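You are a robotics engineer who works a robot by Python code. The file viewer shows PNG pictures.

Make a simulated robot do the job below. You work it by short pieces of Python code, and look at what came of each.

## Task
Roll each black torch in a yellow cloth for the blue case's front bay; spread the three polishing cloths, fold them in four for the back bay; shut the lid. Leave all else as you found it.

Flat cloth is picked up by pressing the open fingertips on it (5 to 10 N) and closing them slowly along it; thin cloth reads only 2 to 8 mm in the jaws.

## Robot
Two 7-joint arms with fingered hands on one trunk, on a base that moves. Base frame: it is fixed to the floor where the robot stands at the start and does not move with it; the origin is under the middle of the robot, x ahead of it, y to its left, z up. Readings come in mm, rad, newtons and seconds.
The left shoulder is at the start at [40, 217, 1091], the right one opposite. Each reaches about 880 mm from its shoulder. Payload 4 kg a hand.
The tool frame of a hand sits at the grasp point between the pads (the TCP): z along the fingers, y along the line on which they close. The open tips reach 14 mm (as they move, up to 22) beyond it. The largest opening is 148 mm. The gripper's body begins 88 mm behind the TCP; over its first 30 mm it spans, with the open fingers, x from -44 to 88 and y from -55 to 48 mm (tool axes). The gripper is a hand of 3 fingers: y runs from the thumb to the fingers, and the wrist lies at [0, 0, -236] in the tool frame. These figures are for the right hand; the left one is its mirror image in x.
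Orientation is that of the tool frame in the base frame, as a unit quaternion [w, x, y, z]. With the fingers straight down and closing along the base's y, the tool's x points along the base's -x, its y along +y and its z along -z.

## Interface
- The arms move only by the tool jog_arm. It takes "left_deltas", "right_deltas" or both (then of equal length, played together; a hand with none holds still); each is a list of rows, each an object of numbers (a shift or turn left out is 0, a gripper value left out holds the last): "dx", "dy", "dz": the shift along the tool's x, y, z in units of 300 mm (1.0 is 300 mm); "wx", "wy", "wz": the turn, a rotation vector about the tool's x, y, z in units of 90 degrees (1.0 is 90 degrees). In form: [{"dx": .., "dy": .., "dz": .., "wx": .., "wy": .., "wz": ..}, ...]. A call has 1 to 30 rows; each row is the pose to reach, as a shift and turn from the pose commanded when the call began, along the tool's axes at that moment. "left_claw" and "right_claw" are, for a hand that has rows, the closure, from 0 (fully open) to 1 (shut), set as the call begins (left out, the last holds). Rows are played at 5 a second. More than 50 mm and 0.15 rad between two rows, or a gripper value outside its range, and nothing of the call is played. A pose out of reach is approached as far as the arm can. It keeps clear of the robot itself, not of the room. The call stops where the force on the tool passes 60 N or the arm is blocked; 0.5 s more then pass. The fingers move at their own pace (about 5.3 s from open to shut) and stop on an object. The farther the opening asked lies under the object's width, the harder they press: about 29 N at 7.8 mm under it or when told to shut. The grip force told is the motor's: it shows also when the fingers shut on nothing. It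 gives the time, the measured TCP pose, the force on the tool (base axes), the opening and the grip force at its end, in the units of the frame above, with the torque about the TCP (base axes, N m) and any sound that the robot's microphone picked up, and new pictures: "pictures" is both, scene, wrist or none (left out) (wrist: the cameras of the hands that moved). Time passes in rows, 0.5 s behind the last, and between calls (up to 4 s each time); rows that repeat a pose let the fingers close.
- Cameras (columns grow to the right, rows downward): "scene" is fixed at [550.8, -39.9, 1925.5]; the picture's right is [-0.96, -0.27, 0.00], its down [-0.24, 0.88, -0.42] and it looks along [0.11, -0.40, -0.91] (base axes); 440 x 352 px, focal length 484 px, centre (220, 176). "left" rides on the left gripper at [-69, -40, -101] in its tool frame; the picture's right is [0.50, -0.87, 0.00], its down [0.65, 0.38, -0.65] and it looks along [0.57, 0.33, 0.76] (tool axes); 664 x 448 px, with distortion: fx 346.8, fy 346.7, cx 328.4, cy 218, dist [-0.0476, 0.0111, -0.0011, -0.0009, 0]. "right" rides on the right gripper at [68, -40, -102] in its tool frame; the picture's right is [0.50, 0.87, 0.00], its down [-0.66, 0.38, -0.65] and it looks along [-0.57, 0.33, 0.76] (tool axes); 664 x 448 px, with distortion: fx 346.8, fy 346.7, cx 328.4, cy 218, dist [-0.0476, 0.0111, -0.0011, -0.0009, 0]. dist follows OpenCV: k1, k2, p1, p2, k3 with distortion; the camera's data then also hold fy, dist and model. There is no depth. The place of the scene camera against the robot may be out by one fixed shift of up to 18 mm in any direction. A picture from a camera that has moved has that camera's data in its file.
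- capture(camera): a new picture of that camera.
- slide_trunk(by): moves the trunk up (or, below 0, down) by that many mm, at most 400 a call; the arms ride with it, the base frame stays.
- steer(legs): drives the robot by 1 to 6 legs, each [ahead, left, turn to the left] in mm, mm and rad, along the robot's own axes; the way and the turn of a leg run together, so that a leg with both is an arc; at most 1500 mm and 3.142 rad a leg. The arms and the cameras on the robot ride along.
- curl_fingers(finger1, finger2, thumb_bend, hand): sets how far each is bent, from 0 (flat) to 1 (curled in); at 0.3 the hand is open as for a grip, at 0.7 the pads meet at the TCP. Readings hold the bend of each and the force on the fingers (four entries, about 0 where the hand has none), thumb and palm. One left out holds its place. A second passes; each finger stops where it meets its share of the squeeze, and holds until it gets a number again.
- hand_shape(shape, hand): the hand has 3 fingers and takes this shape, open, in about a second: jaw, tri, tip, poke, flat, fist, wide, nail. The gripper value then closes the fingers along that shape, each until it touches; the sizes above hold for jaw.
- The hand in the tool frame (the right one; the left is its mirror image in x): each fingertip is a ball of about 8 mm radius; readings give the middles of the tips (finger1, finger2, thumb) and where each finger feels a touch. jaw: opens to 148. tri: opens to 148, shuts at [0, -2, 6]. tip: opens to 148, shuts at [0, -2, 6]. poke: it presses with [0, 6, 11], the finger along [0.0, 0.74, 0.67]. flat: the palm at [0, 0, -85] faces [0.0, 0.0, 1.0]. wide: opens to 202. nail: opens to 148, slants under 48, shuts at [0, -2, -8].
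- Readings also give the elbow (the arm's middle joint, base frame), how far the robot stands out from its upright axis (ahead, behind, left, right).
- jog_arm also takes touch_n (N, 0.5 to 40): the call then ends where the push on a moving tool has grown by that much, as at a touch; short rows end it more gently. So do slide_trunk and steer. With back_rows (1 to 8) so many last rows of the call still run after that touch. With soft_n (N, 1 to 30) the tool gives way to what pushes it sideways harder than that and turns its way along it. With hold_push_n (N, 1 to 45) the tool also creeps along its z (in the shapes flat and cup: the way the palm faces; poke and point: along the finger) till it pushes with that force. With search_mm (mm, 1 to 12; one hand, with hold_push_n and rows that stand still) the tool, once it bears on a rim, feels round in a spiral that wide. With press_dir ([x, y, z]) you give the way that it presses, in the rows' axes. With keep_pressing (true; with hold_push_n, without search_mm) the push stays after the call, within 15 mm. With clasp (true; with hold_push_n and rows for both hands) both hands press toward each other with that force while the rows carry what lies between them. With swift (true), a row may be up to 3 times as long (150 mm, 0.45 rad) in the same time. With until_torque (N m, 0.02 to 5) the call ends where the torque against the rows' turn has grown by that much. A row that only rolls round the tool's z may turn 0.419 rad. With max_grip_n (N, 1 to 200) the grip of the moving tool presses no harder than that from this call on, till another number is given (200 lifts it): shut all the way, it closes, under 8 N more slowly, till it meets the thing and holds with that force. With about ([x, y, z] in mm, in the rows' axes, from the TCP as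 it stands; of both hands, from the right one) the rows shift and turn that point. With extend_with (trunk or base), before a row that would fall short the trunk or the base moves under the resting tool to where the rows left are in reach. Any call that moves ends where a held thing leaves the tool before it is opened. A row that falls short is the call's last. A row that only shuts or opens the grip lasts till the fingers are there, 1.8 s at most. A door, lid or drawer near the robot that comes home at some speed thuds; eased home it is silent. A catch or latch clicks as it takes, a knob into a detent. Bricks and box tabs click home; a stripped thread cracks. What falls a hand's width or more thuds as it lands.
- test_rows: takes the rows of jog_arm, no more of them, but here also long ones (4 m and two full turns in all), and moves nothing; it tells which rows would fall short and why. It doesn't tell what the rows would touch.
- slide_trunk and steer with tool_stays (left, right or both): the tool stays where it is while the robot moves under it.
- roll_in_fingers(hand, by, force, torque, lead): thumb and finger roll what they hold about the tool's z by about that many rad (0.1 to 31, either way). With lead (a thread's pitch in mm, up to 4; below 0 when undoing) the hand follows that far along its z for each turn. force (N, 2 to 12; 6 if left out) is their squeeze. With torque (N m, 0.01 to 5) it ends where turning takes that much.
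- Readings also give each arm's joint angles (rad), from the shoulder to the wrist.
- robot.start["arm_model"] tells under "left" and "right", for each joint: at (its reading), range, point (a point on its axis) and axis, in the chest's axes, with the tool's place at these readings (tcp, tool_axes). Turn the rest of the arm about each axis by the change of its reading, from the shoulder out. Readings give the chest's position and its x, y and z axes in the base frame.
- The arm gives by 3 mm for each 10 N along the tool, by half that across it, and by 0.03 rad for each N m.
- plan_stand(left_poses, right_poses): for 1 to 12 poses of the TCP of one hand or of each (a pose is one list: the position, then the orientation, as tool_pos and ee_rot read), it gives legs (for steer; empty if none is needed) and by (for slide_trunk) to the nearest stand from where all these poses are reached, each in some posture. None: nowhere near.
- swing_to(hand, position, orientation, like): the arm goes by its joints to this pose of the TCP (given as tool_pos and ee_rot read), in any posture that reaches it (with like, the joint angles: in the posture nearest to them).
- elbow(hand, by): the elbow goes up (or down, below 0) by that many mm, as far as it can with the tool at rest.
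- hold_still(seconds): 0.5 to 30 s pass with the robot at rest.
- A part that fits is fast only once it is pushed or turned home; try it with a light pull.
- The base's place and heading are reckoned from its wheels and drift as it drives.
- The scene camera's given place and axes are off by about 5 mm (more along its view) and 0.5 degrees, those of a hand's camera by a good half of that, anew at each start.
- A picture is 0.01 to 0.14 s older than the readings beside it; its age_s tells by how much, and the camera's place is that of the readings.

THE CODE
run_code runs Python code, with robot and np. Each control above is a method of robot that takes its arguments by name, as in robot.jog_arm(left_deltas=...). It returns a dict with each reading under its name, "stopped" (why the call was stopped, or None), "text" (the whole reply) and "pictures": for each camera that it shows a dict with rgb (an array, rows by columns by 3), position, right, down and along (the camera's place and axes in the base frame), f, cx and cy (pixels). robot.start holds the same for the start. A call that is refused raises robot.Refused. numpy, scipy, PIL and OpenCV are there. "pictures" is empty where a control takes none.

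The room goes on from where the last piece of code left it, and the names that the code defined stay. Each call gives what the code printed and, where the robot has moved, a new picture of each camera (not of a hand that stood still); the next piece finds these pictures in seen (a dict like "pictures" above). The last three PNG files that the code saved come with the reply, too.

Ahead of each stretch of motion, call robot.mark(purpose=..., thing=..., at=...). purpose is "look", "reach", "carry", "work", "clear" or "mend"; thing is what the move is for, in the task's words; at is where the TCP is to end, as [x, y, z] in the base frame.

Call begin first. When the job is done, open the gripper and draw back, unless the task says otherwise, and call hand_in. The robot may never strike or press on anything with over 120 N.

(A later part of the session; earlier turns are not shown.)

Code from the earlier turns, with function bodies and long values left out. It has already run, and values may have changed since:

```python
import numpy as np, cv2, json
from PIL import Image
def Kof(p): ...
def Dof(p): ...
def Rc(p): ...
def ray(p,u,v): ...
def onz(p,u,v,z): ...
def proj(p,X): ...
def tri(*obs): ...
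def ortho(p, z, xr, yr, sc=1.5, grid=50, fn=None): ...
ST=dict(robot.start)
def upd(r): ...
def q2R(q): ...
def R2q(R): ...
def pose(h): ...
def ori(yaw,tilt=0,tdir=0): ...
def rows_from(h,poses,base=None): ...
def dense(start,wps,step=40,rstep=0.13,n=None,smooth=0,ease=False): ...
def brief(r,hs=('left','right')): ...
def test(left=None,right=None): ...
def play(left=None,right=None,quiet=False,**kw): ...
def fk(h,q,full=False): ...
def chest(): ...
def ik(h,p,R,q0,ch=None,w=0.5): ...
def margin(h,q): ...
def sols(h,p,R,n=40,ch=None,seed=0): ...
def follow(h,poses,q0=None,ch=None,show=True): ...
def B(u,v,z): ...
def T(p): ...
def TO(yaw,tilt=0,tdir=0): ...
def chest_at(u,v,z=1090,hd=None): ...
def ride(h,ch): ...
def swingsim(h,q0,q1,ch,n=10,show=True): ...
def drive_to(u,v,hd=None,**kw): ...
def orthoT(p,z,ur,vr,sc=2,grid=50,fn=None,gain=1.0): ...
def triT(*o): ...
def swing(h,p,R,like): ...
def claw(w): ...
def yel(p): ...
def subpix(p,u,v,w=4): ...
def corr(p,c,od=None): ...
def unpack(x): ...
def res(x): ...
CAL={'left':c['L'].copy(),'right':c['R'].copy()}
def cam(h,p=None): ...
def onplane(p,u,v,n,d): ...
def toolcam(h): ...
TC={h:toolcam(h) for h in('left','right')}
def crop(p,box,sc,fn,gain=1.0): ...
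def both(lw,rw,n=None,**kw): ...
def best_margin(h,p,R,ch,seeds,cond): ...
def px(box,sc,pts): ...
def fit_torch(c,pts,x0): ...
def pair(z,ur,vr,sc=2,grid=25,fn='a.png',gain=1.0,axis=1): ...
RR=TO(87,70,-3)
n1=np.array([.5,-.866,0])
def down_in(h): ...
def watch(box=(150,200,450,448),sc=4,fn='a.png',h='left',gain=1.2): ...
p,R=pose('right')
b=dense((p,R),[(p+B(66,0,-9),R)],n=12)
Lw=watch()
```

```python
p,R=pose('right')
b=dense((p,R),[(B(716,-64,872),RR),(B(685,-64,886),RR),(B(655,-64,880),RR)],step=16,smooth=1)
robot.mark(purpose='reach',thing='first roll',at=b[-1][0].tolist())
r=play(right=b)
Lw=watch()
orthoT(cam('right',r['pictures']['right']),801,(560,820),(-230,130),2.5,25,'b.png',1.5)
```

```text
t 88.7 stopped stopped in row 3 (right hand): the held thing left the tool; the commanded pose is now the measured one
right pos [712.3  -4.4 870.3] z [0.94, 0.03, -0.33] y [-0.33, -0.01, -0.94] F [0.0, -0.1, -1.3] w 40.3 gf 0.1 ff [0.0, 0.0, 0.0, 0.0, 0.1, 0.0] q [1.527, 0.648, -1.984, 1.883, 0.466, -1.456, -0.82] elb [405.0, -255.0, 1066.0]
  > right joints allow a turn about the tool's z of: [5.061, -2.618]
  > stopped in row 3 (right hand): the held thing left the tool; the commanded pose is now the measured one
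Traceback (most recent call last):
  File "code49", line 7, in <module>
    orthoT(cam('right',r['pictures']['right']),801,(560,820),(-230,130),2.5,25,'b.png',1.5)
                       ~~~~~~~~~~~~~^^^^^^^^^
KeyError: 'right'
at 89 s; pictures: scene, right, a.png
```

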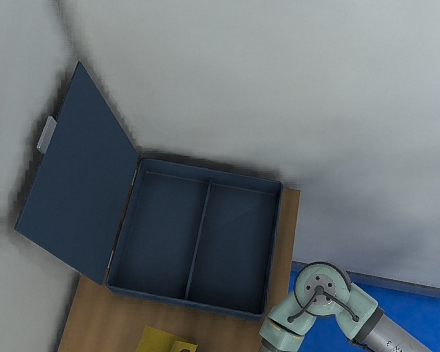

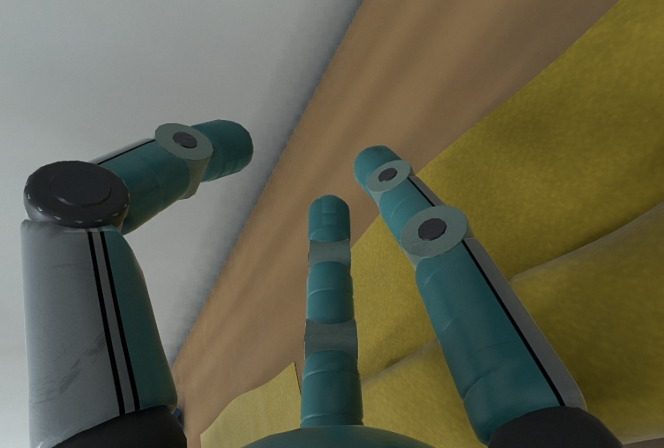

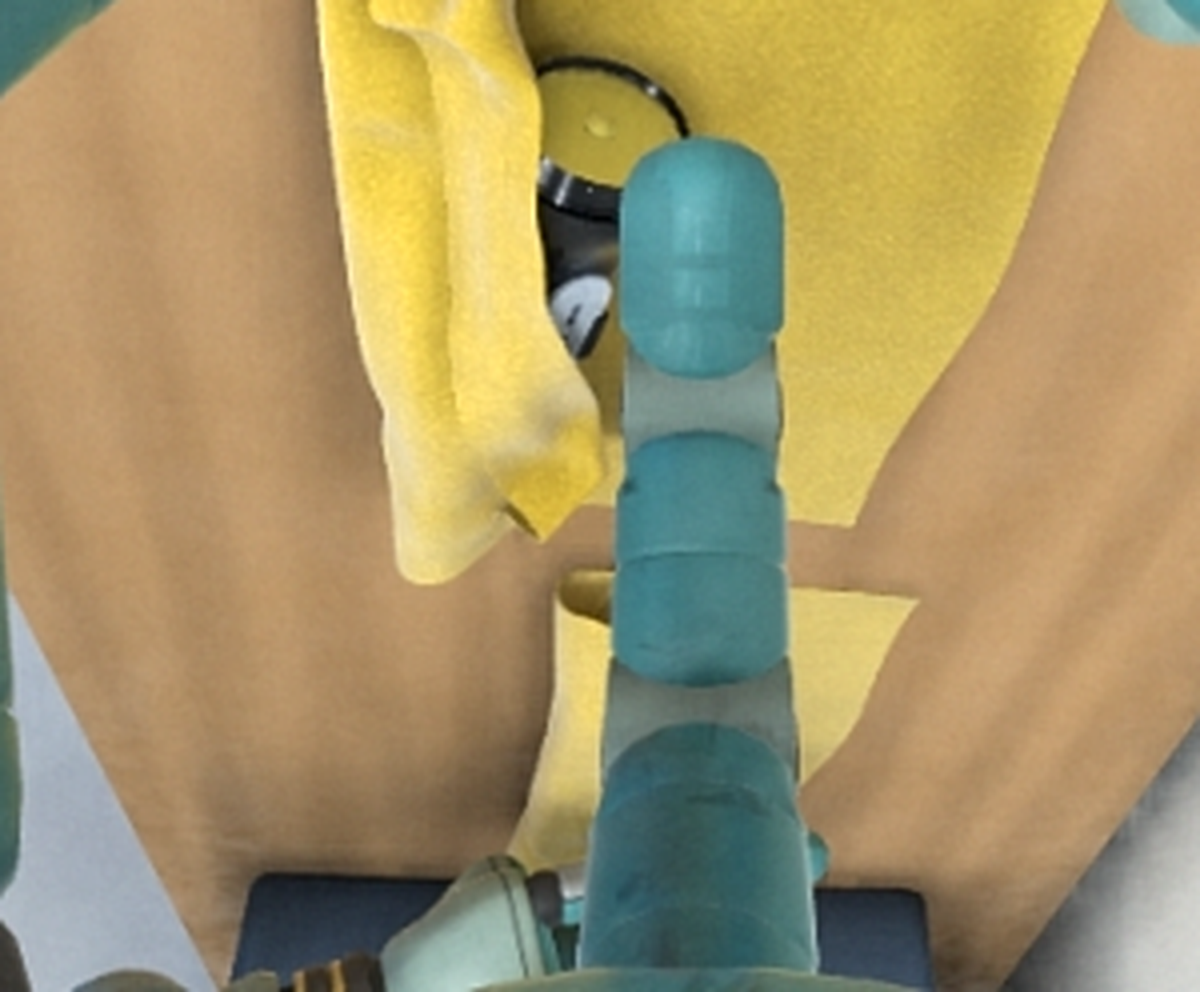

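```python
b=dense(pose('right'),[(B(680,-64,886),RR),(B(645,-64,880),RR)],step=16,smooth=1)
r=play(right=b,pictures='wrist')
Lw=watch()
cr=cam('right',r['pictures']['right'])
Image.fromarray(np.hstack([orthoT(cr,801,(560,820),(-230,130),2.2,25,None,1.5),orthoT(Lw,815,(560,820),(-230,130),2.2,25,None,1.2)])).save('b.png')
```

```text
t 90.9 stopped None
right pos [648.2  -8.5 880. ] z [0.94, 0.03, -0.34] y [-0.34, -0.01, -0.94] F [-0.2, -0.5, -1.6] w 40.8 gf 0.1 ff [0.0, 0.0, 0.0, 0.0, 0.0, 0.0] q [1.497, 0.719, -1.946, 2.14, 0.552, -1.712, -0.754] elb [391.0, -277.0, 1059.0]
  > right joints allow a turn about the tool's z of: [5.236, -2.793]
at 91 s; pictures: scene, right, a.png, b.png
```

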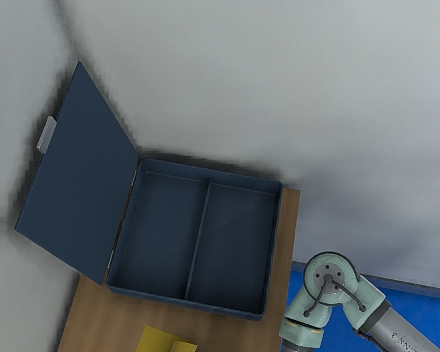

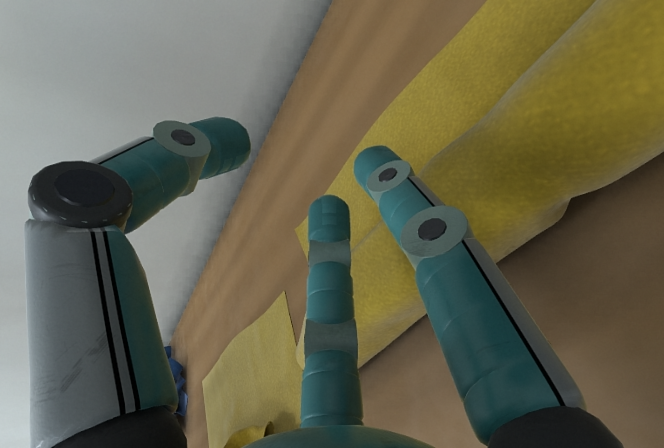

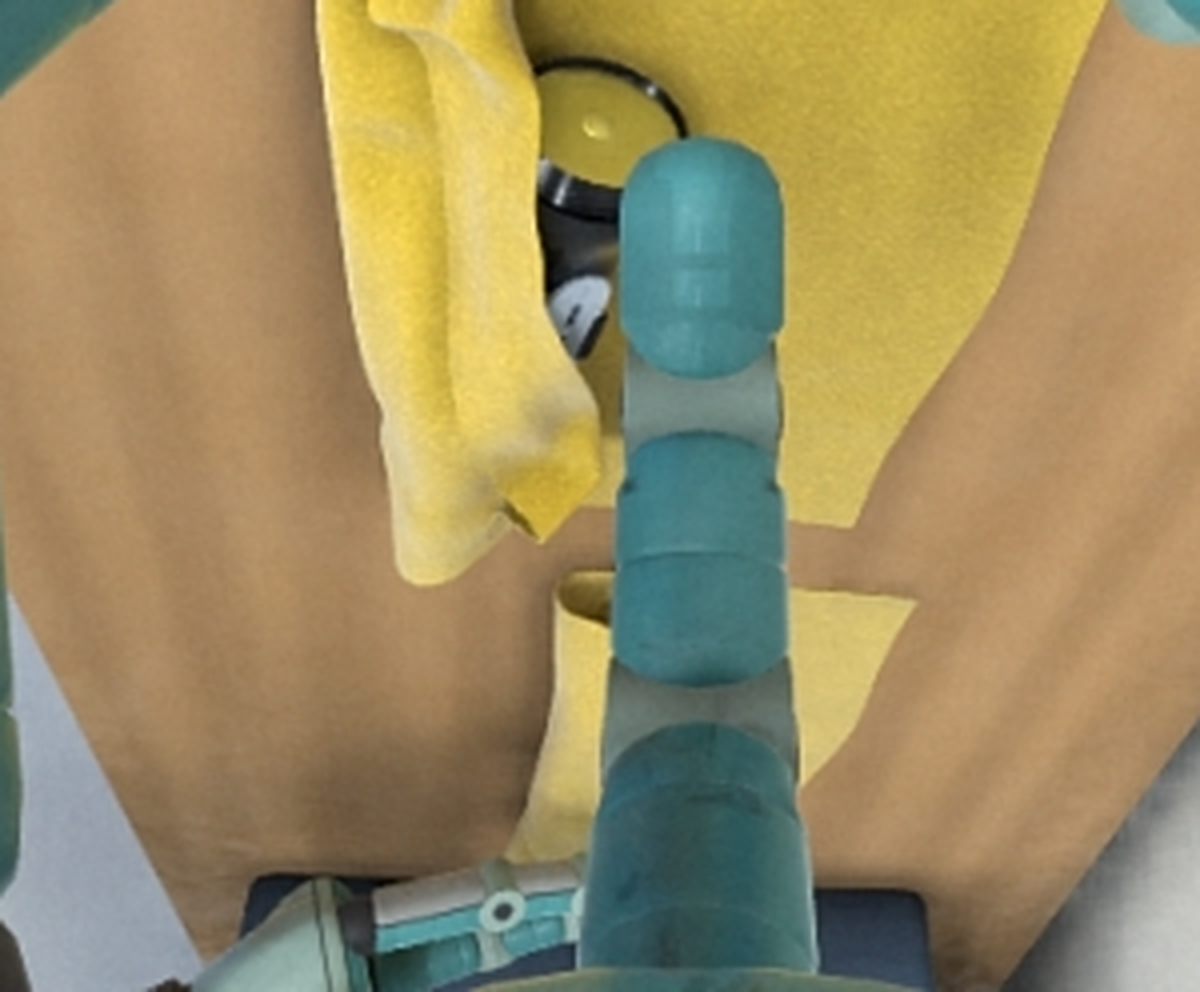

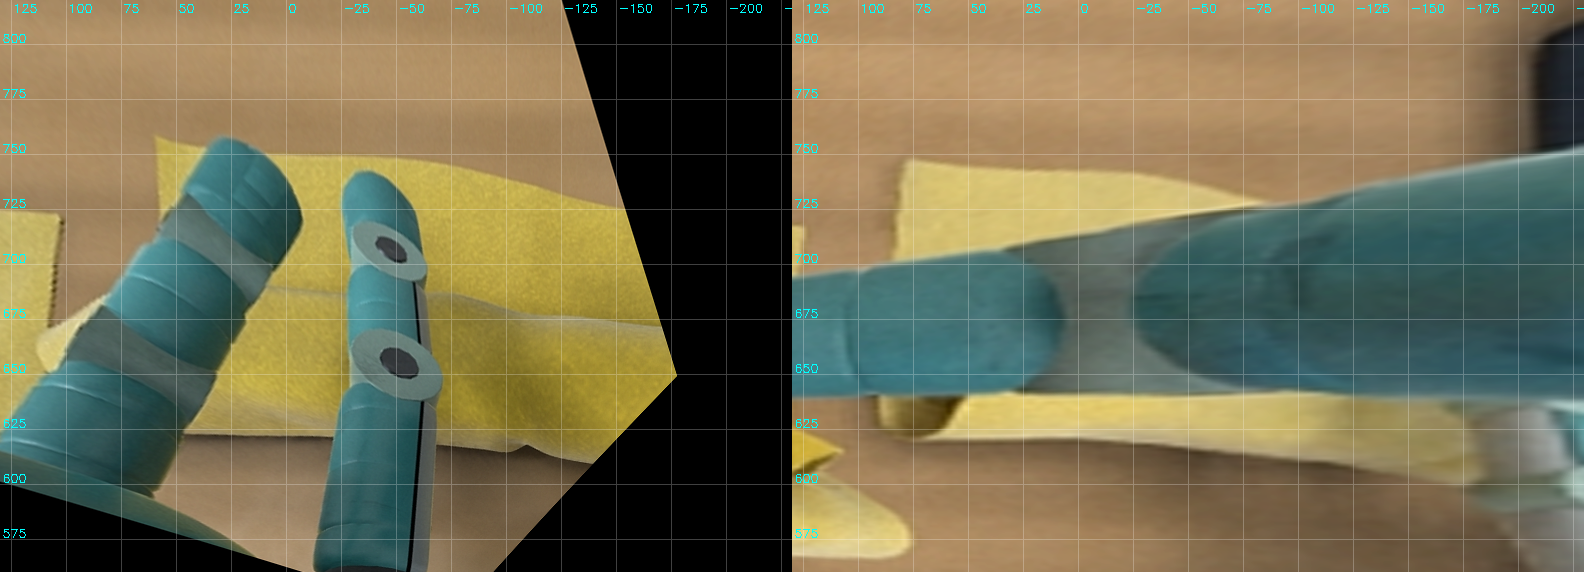

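```python
def stroke(u,v,L,R,z0=870,F=4,dv=0,thing='roll the torch in its yellow cloth'):
    robot.mark(purpose='work',thing=thing,at=B(u+L,v+dv,850).tolist())
    p,_=pose('right')
    if np.linalg.norm(p-B(u,v,z0))>3: play(right=dense(pose('right'),[(B(u,v,z0),R)],step=14),quiet=True)
    r=play(right=[pose('right')]*5,hold_push_n=F,press_dir=down_in('right'),quiet=True)
    p,R=pose('right');print('touch',T(p),ST['right_ft_force'])
    b=dense((p,R),[(p+B(L,dv,-L*0.11),R)],n=int(round(L/6.5)))
    r=play(right=b,hold_push_n=F,press_dir=down_in('right'));print(T(pose('right')[0]));return r
r=stroke(641,-62,116,RR,thing='roll the first torch in its yellow cloth')
Lw=watch()
```

```text
touch [641.7 -61.9 860.7] [0.1, -0.7, -0.4]
t 97.2 stopped None
right pos [758.6   2.4 852.6] z [0.94, 0.03, -0.34] y [-0.34, -0.02, -0.94] F [-2.5, -1.0, 5.2] w 35.1 gf 0.0 ff [0.0, 0.0, 0.0, 0.1, 0.0, 0.1] q [1.497, 0.569, -1.972, 1.653, 0.428, -1.272, -0.908] elb [416.0, -229.0, 1056.0]
  > right joints allow a turn about the tool's z of: [5.411, -2.618]
[756.1 -62.  852.6]
at 97 s; pictures: scene, right, a.png
```

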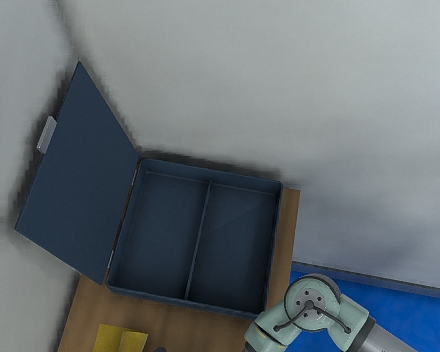

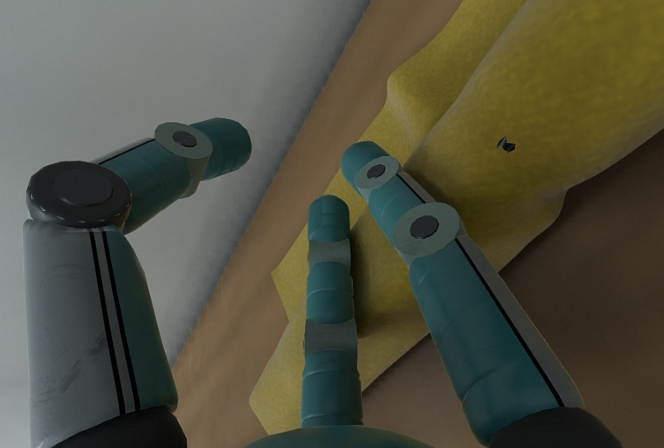

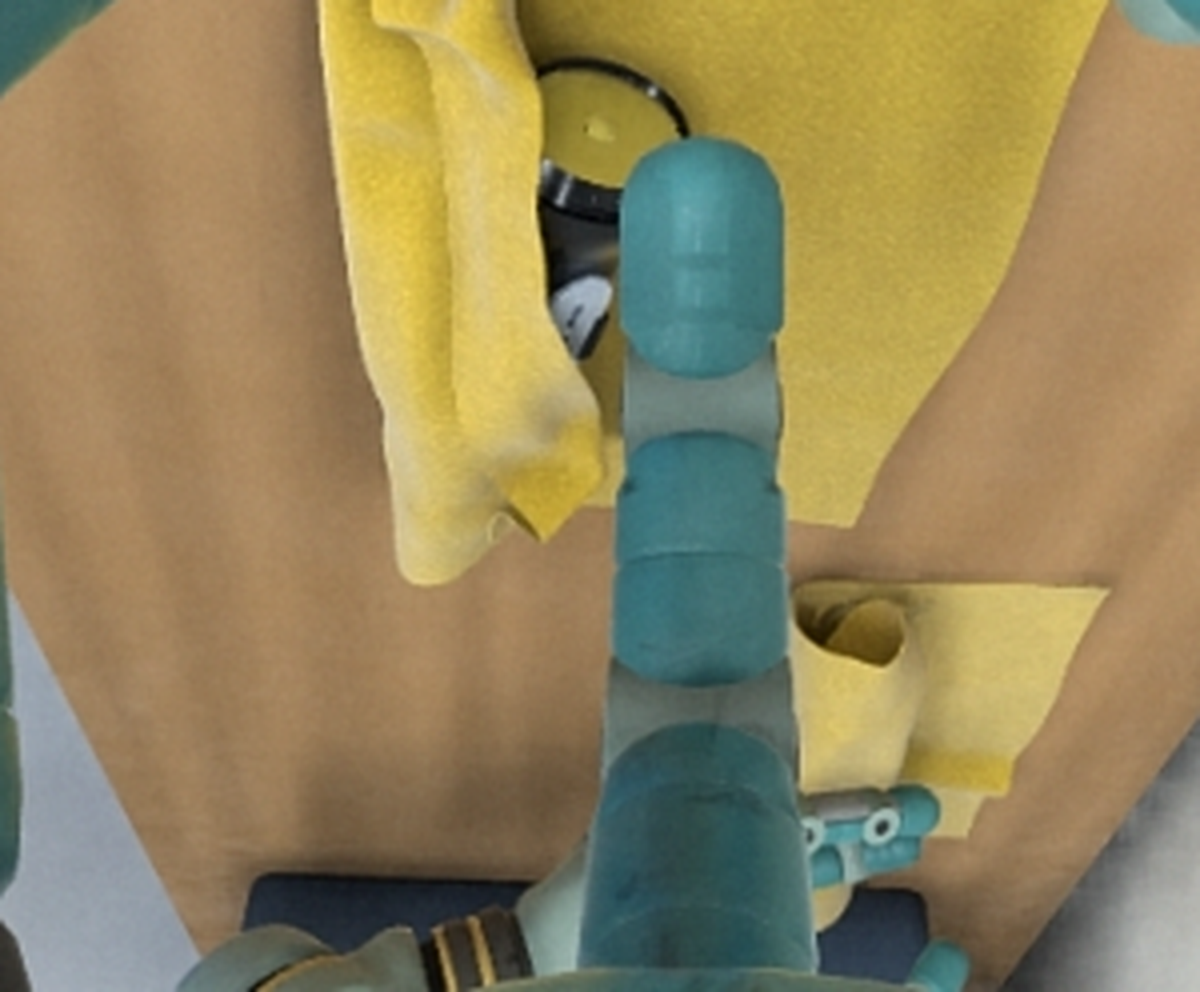

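```python
def go(left=None,right=None,quiet=False,**kw):
    """play rows; carry on if the call ends only because a touched thing left the hand"""
    r=play(left,right,quiet=True,**kw)
    if r['stopped'] and 'left the tool' in r['stopped'] and kw.pop('_',True):
        def rest(h,rows):
            if not rows: return None
            p,R=pose(h);i=int(np.argmin([np.linalg.norm(x[0]-p)+200*(x[1].inv()*R).magnitude() for x in rows]));return rows[min(i+1,len(rows)-1):]
        print('resumed after:',r['stopped']);r=play(rest('left',left),rest('right',right),quiet=True,**kw)
    if not quiet: brief(r,[h for h,x in(('left',left),('right',right)) if x])
    return r
R50=TO(88,50,-2)
ch=chest_at(150,150);q=np.array(ST['right_joint angles'])
for tg,R in(((735,-62,860),R50),((870,-62,830),R50),((820,-60,830),TO(90,15)),((590,-410,830),TO(90,0)),((600,240,860),R50),((780,240,830),R50),((730,240,830),TO(90,15))):
    q,e,a,el=ik('right',B(*tg),R,q,ch);print(tg,np.round(q,2).tolist(),round(e,1),T(el))
b=dense(pose('right'),[(B(750,-62,885),TO(87,66,-3)),(B(622,-85,895),R50)],step=22,smooth=1)
robot.mark(purpose='reach',thing='first roll',at=B(733,-62,895).tolist())
r=go(right=b)
r=drive_to(150,150)
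```

```text
(735, -62, 860) [1.66, 0.78, -1.99, 2.13, 0.93, -1.45, -1.0] 0.0 [ 468.8 -304.1 1106.3]
(870, -62, 830) [1.59, 0.58, -1.98, 1.52, 0.91, -1.01, -1.36] 0.0 [ 511.3 -243.  1087.1]
(820, -60, 830) [1.75, 0.43, -2.09, 1.18, 2.07, -1.21, -2.09] 0.0 [ 529.4 -196.3 1139.7]
(590, -410, 830) [1.99, 1.27, -2.25, 1.43, 2.2, -1.58, -2.57] 0.0 [ 317.9 -408.1 1128.8]
(600, 240, 860) [1.86, -0.25, -2.08, 2.03, 1.55, -1.91, -0.07] 0.0 [ 527.4   48.2 1176.3]
(780, 240, 830) [1.6, -0.09, -1.99, 1.44, 1.19, -1.52, -0.82] 0.0 [ 551.4   -6.1 1091.1]
(730, 240, 830) [1.66, -0.09, -1.85, 1.18, 1.94, -1.5, -1.41] 0.0 [ 550.6   -6.4 1115.2]
resumed after: stopped in row 4 (right hand): the held thing left the tool; the commanded pose is now the measured one
t 99.9 stopped None
right pos [625.9 -32.6 894.8] z [0.77, 0.04, -0.64] y [-0.64, -0.03, -0.77] F [-0.2, -1.1, -1.3] w 40.8 gf 0.0 ff [0.0, 0.0, 0.0, 0.0, 0.0, 0.0] q [1.763, 0.796, -1.983, 2.166, 1.018, -1.463, -1.023] elb [374.0, -301.0, 1132.0]
  > right joints allow a turn about the tool's z of: [4.363, -2.269]
t 102.0 stopped None
left pos [706.  533.8 959.6] z [0.0, 0.0, -1.0] y [-0.77, -0.64, -0.0] F [-0.3, 0.3, -0.3] w 51.2 gf 0.0 ff [0.0, 0.1, 0.1, 0.0, 0.0, 0.1] q [1.936, 0.641, -1.948, 1.126, -1.854, 1.888, 0.435] elb [429.0, 600.0, 1191.0]
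right pos [733.8  -1.  895.8] z [0.77, 0.04, -0.64] y [-0.64, -0.03, -0.77] F [0.2, -0.6, -0.9] w 40.8 gf 0.1 ff [0.1, 0.0, 0.1, 0.0, 0.0, 0.0] q [1.765, 0.796, -1.983, 2.166, 1.023, -1.466, -1.023] elb [482.0, -269.0, 1133.0]
robot [127.0, 159.0, 0.083] [140.  147.6   0. ] [136.5, 161.0, 1090.5]
at 102 s; pictures: scene, right, left
```

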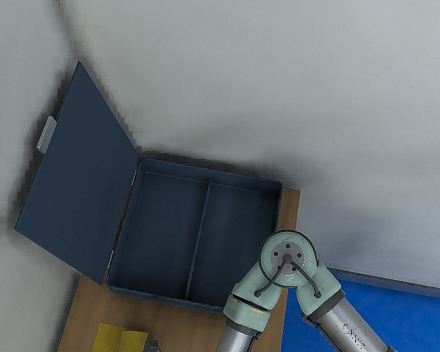

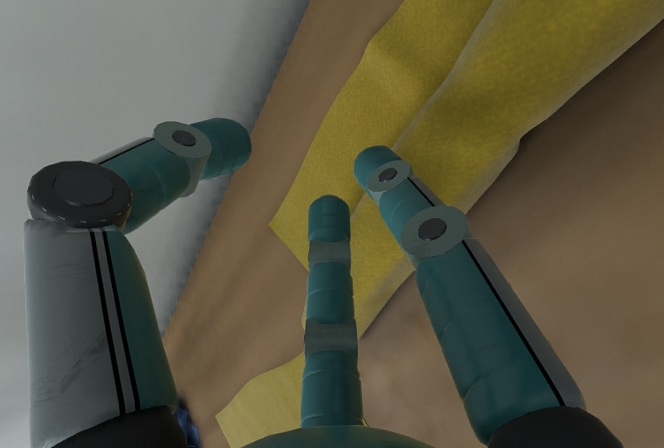

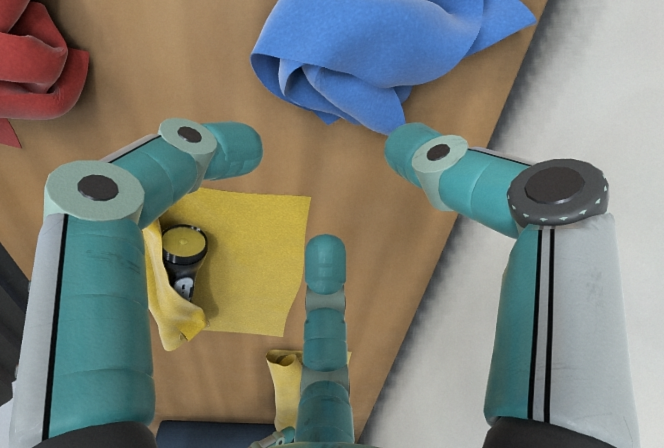

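```python
Image.fromarray(np.hstack([orthoT(cam('right'),801,(660,900),(-230,130),2.2,25,None,1.5),orthoT(cam('right'),820,(660,900),(-230,130),2.2,25,None,1.5)])).save('a.png')
crop(seen['left'],(130,170,380,448),4,'b.png',1.2)
crop(seen['scene'],(70,300,190,352),9,'c.png',1.5)
```

```text
at 102 s; pictures: a.png, b.png, c.png
```

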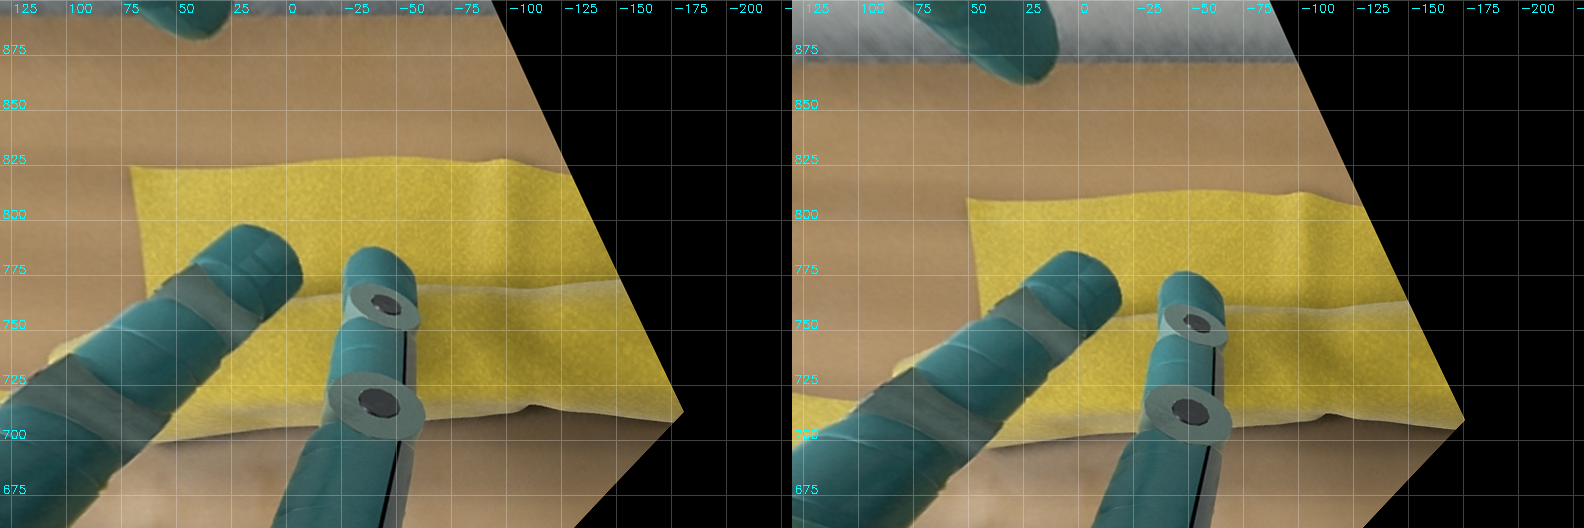

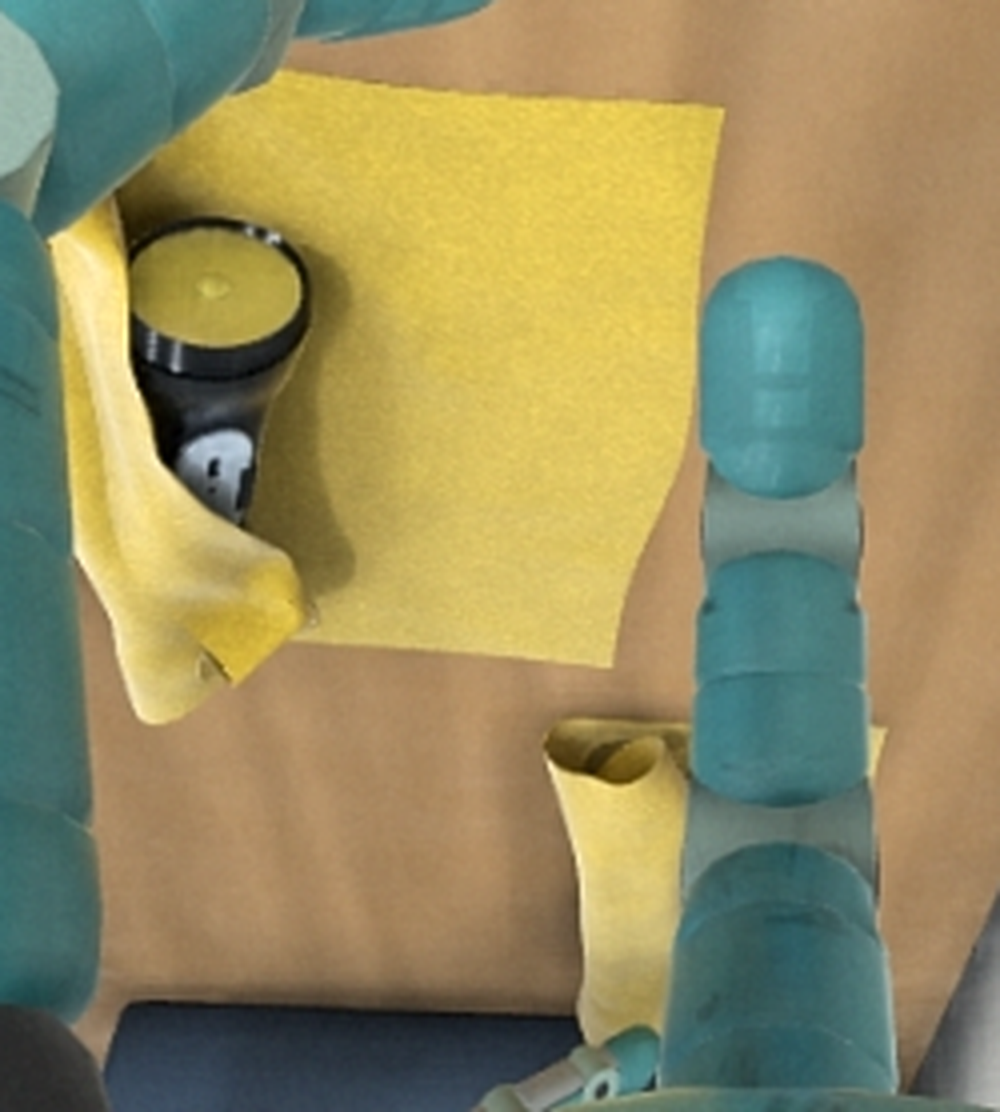

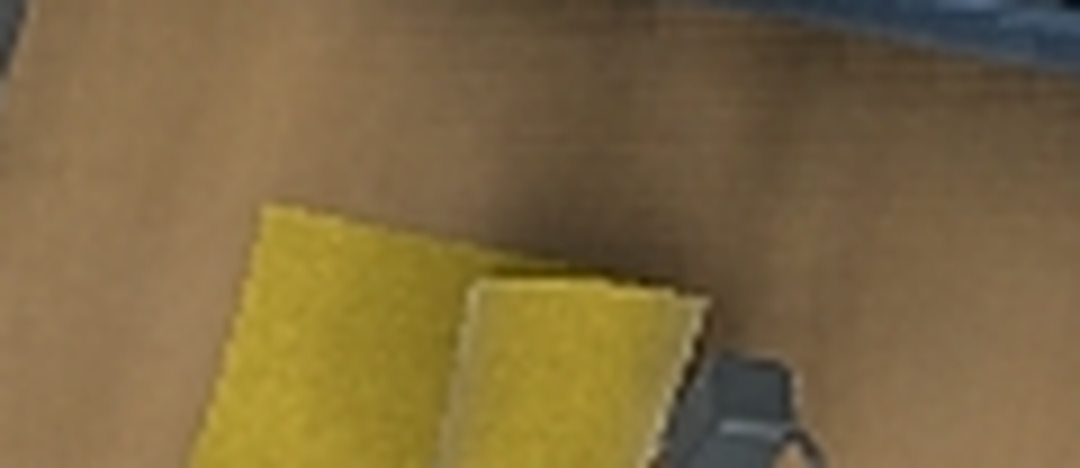

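```python
def stroke(u,v,d,R,al=33,z0=868,F=4,dv=0,thing='roll the torch in its yellow cloth',via=[]):
    L=d*(1+np.cos(np.radians(al)));H=d*np.sin(np.radians(al))
    robot.mark(purpose='work',thing=thing,at=B(u+L,v+dv,858-H).tolist())
    go(right=dense(pose('right'),via+[(B(u,v,z0),R)],step=18,smooth=1),quiet=True)
    r=play(right=[pose('right')]*6,hold_push_n=F,press_dir=down_in('right'),quiet=True)
    p,R=pose('right');print('touch',T(p),ST['right_ft_force'])
    b=dense((p,R),[(p+B(L,dv,-H),R)],n=int(round(L/6)))
    r=play(right=b,hold_push_n=F,press_dir=down_in('right'));print(T(pose('right')[0]));return r
R50=TO(90,50,0)
r=stroke(751,-55,44,R50,thing='roll the first torch in its yellow cloth')
Lw=watch((230,280,450,448),5)
```

```text
touch [751.8 -54.8 856.5] [0.4, -0.7, 1.8]
t 107.0 stopped stopped in row 11 (right hand): the held thing left the tool; the commanded pose is now the measured one
right pos [806.1  13.2 832.3] z [0.76, 0.07, -0.64] y [-0.64, -0.05, -0.77] F [0.3, -0.9, -1.1] w 40.8 gf 0.1 ff [0.0, 0.1, 0.0, 0.0, 0.0, 0.0] q [1.609, 0.686, -1.976, 1.824, 0.852, -1.185, -1.201] elb [507.0, -236.0, 1091.0]
  > right joints allow a turn about the tool's z of: [5.76, -2.269]
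  > stopped in row 11 (right hand): the held thing left the tool; the commanded pose is now the measured one
[804.3 -55.3 832.3]
at 107 s; pictures: scene, right, a.png
```

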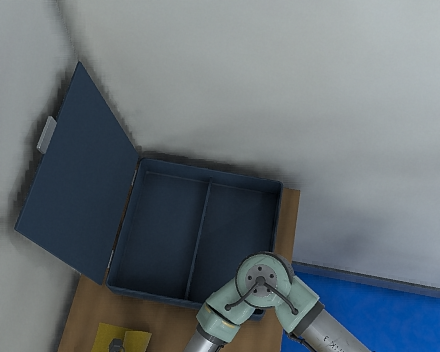

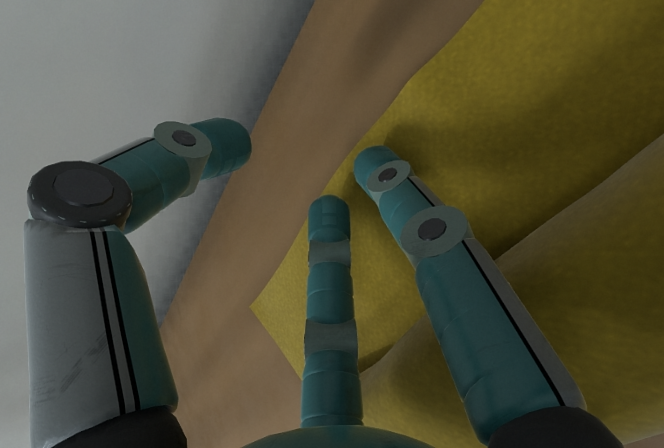

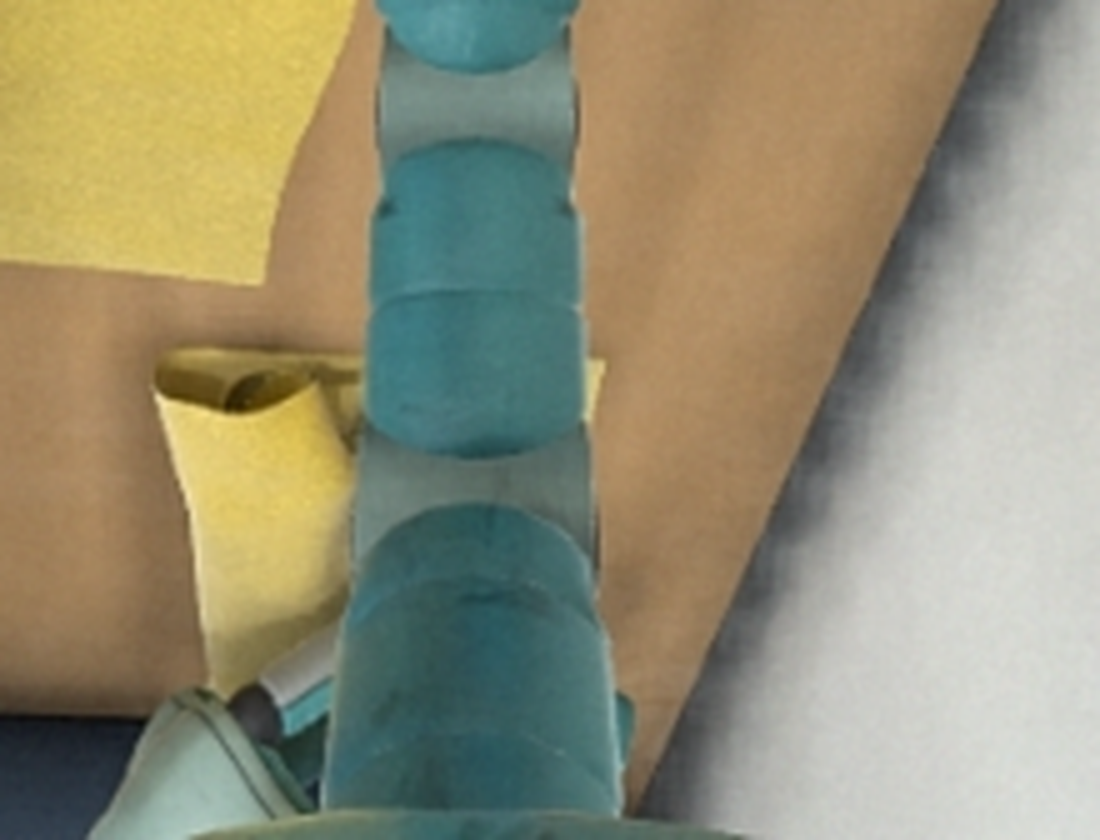

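```python
R30=TO(90,28,0)
b=dense(pose('right'),[(B(798,-56,868),TO(90,46)),(B(765,-60,892),TO(90,36)),(B(740,-62,885),R30)],step=20,smooth=1)
robot.mark(purpose='mend',thing='first roll',at=b[-1][0].tolist())
r=go(right=b,pictures='wrist')
cr=cam('right',robot.capture(camera='right')['pictures']['right'])
Image.fromarray(np.hstack([orthoT(cr,801,(660,900),(-230,130),2.2,25,None,1.5),orthoT(cr,828,(660,900),(-230,130),2.2,25,None,1.5)])).save('a.png')
Lw=watch((230,280,450,448),5,'b.png')
```

```text
t 108.8 stopped None
right pos [742.9   1.4 885.9] z [0.47, 0.04, -0.88] y [-0.88, -0.07, -0.47] F [0.5, -0.7, -1.2] w 40.8 gf 0.0 ff [0.0, 0.0, 0.1, 0.1, 0.0, 0.0] q [1.892, 0.702, -2.025, 1.857, 1.604, -1.265, -1.524] elb [492.0, -242.0, 1173.0]
  > right joints allow a turn about the tool's z of: [4.538, -1.396]
at 109 s; pictures: scene, right, a.png, b.png
```

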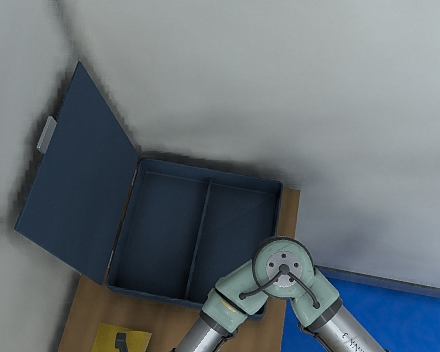

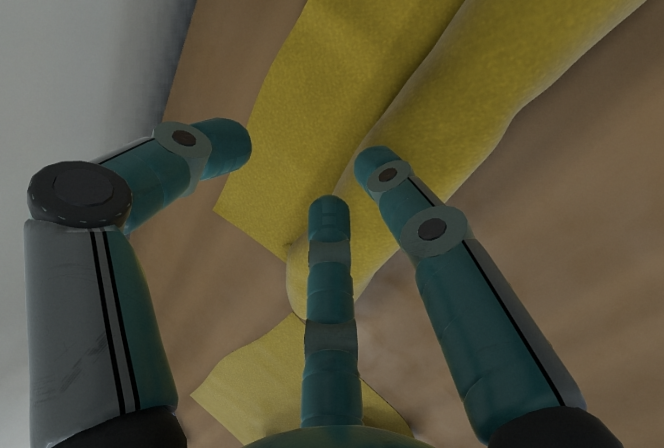

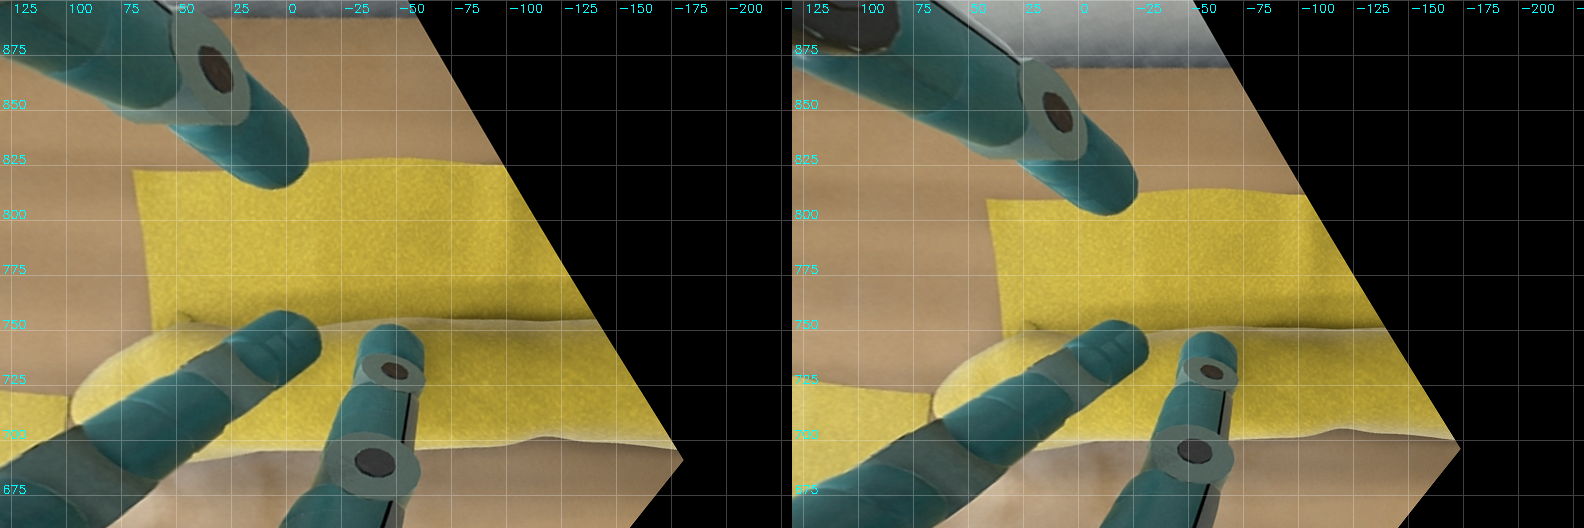

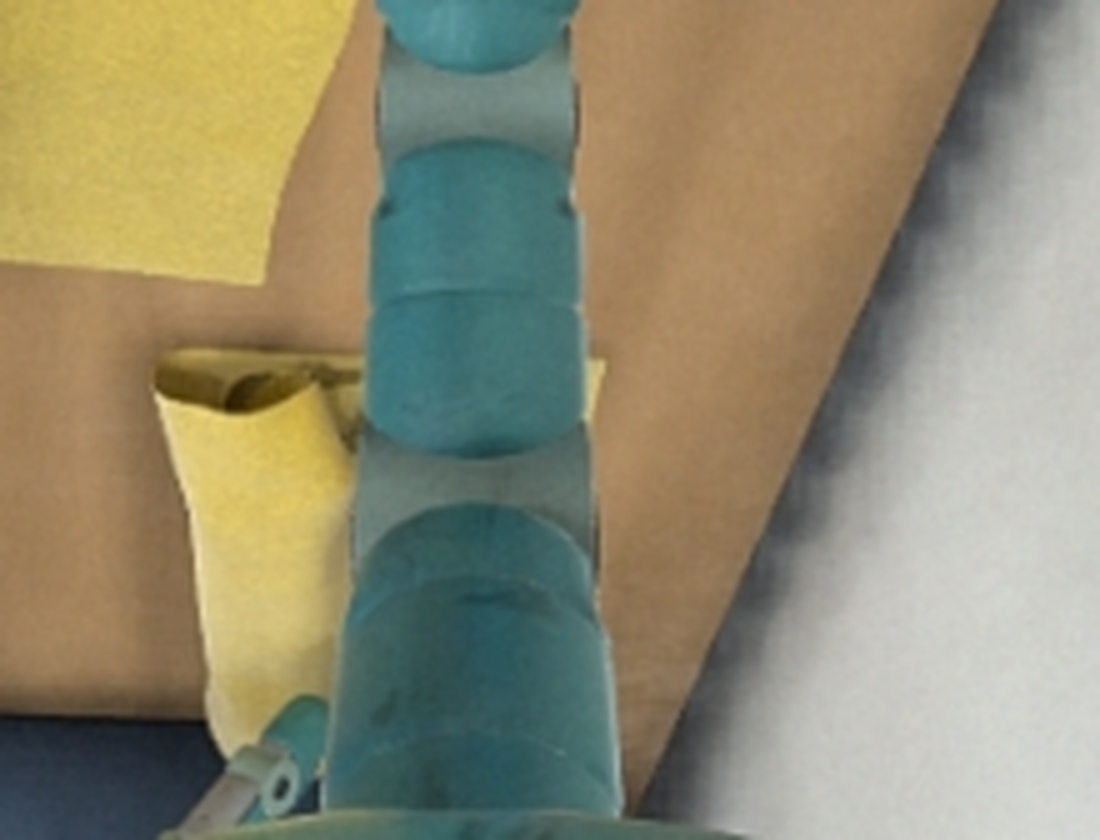

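```python
def tipstroke(u,v,L=38,R=None,z0=869,F=4,dv=0,thing='roll the torch in its yellow cloth',via=[],H=7):
    R=R or R30
    robot.mark(purpose='work',thing=thing,at=B(u+L,v+dv,855).tolist())
    go(right=dense(pose('right'),via+[(B(u+1,v,z0),R)],step=14,smooth=1),quiet=True)
    r=play(right=[pose('right')]*6,hold_push_n=F,press_dir=down_in('right'),quiet=True)
    p,R=pose('right');print('touch',T(p),ST['right_ft_force'],ST['right_finger forces'])
    n=int(round(L/4));b=[(p+B(L*t,dv*t,-H*t**3),R) for t in np.arange(1,n+1)/n]
    r=play(right=b,hold_push_n=F,press_dir=down_in('right'));print(T(pose('right')[0]));return r
r=tipstroke(729,-62,thing='roll the first torch in its yellow cloth')
Lw=watch((230,280,450,448),5,'b.png')
```

```text
touch [729.8 -62.2 864.1] [-0.5, -1.1, 3.6] [4.4, 0.0, 0.0, 0.0, 0.1, 0.0]
t 113.5 stopped None
right pos [770.4   3.5 854.9] z [0.47, 0.04, -0.88] y [-0.88, -0.08, -0.47] F [-0.1, -0.5, 1.5] w 39.0 gf 0.1 ff [0.0, 0.0, 0.0, 0.0, 0.0, 0.0] q [1.801, 0.66, -2.011, 1.73, 1.559, -1.208, -1.597] elb [506.0, -228.0, 1149.0]
  > right joints allow a turn about the tool's z of: [4.538, -1.396]
[767.9 -61.9 854.9]
at 113 s; pictures: scene, right, b.png
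```

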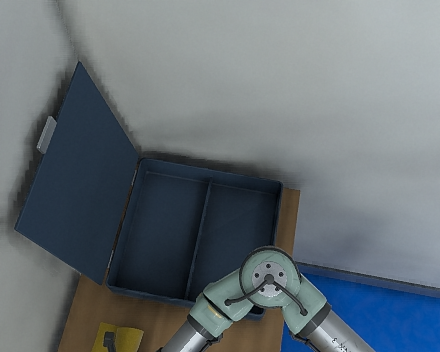

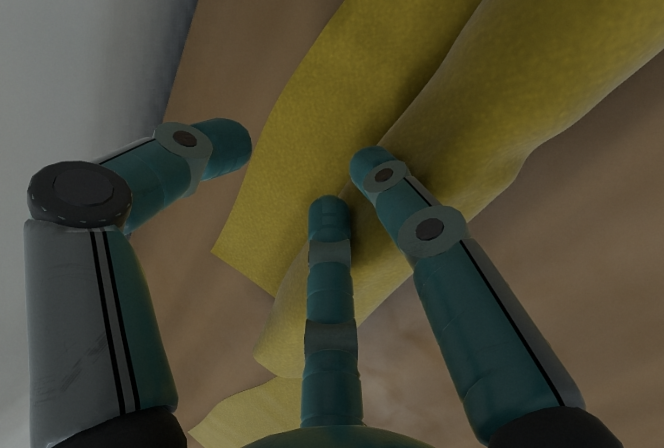

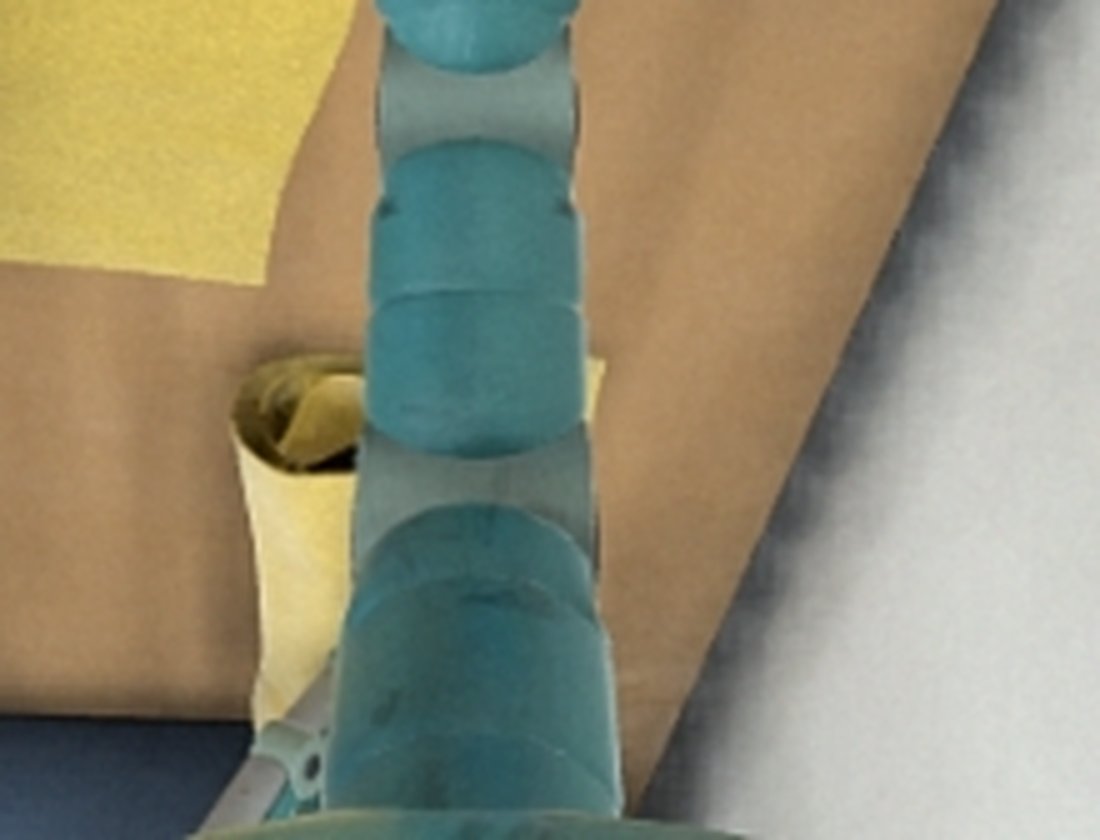

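```python
p,R=pose('right')
b=[(p+B(4*k,0,-1.6*k),R) for k in(1,2,3,4)]
r=play(right=b,hold_push_n=3,press_dir=down_in('right'));print(T(pose('right')[0]))
p,R=pose('right')
r=go(right=dense((p,R),[(p+B(2,0,16),R),(B(768,-62,878),R30)],step=12))
def rollview(ur=(660,900),vr=(-230,130)):
    cr=cam('right',robot.capture(camera='right')['pictures']['right'])
    Image.fromarray(np.hstack([orthoT(cr,801,ur,vr,2.2,25,None,1.6),orthoT(cr,824,ur,vr,2.2,25,None,1.6)])).save('a.png')
rollview();Lw=watch((230,280,450,448),5,'b.png')
```

```text
t 114.9 stopped None
right pos [786.4   4.8 849.7] z [0.47, 0.04, -0.88] y [-0.88, -0.08, -0.47] F [0.0, -0.8, 1.7] w 38.2 gf 0.1 ff [0.0, 0.1, 0.1, 0.0, 0.0, 0.1] q [1.777, 0.634, -1.998, 1.651, 1.573, -1.189, -1.656] elb [512.0, -220.0, 1143.0]
  > right joints allow a turn about the tool's z of: [4.538, -1.222]
[784.  -62.  849.7]
resumed after: stopped in row 4 (right hand): the held thing left the tool; the commanded pose is now the measured one
t 116.7 stopped None
right pos [770.4   3.6 877.6] z [0.47, 0.04, -0.88] y [-0.88, -0.08, -0.47] F [-0.4, -0.5, -1.2] w 40.8 gf 0.1 ff [0.0, 0.1, 0.1, 0.1, 0.1, 0.0] q [1.843, 0.663, -1.997, 1.731, 1.618, -1.243, -1.614] elb [503.0, -229.0, 1161.0]
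  > right joints allow a turn about the tool's z of: [4.538, -1.396]
at 117 s; pictures: scene, right, a.png, b.png
```

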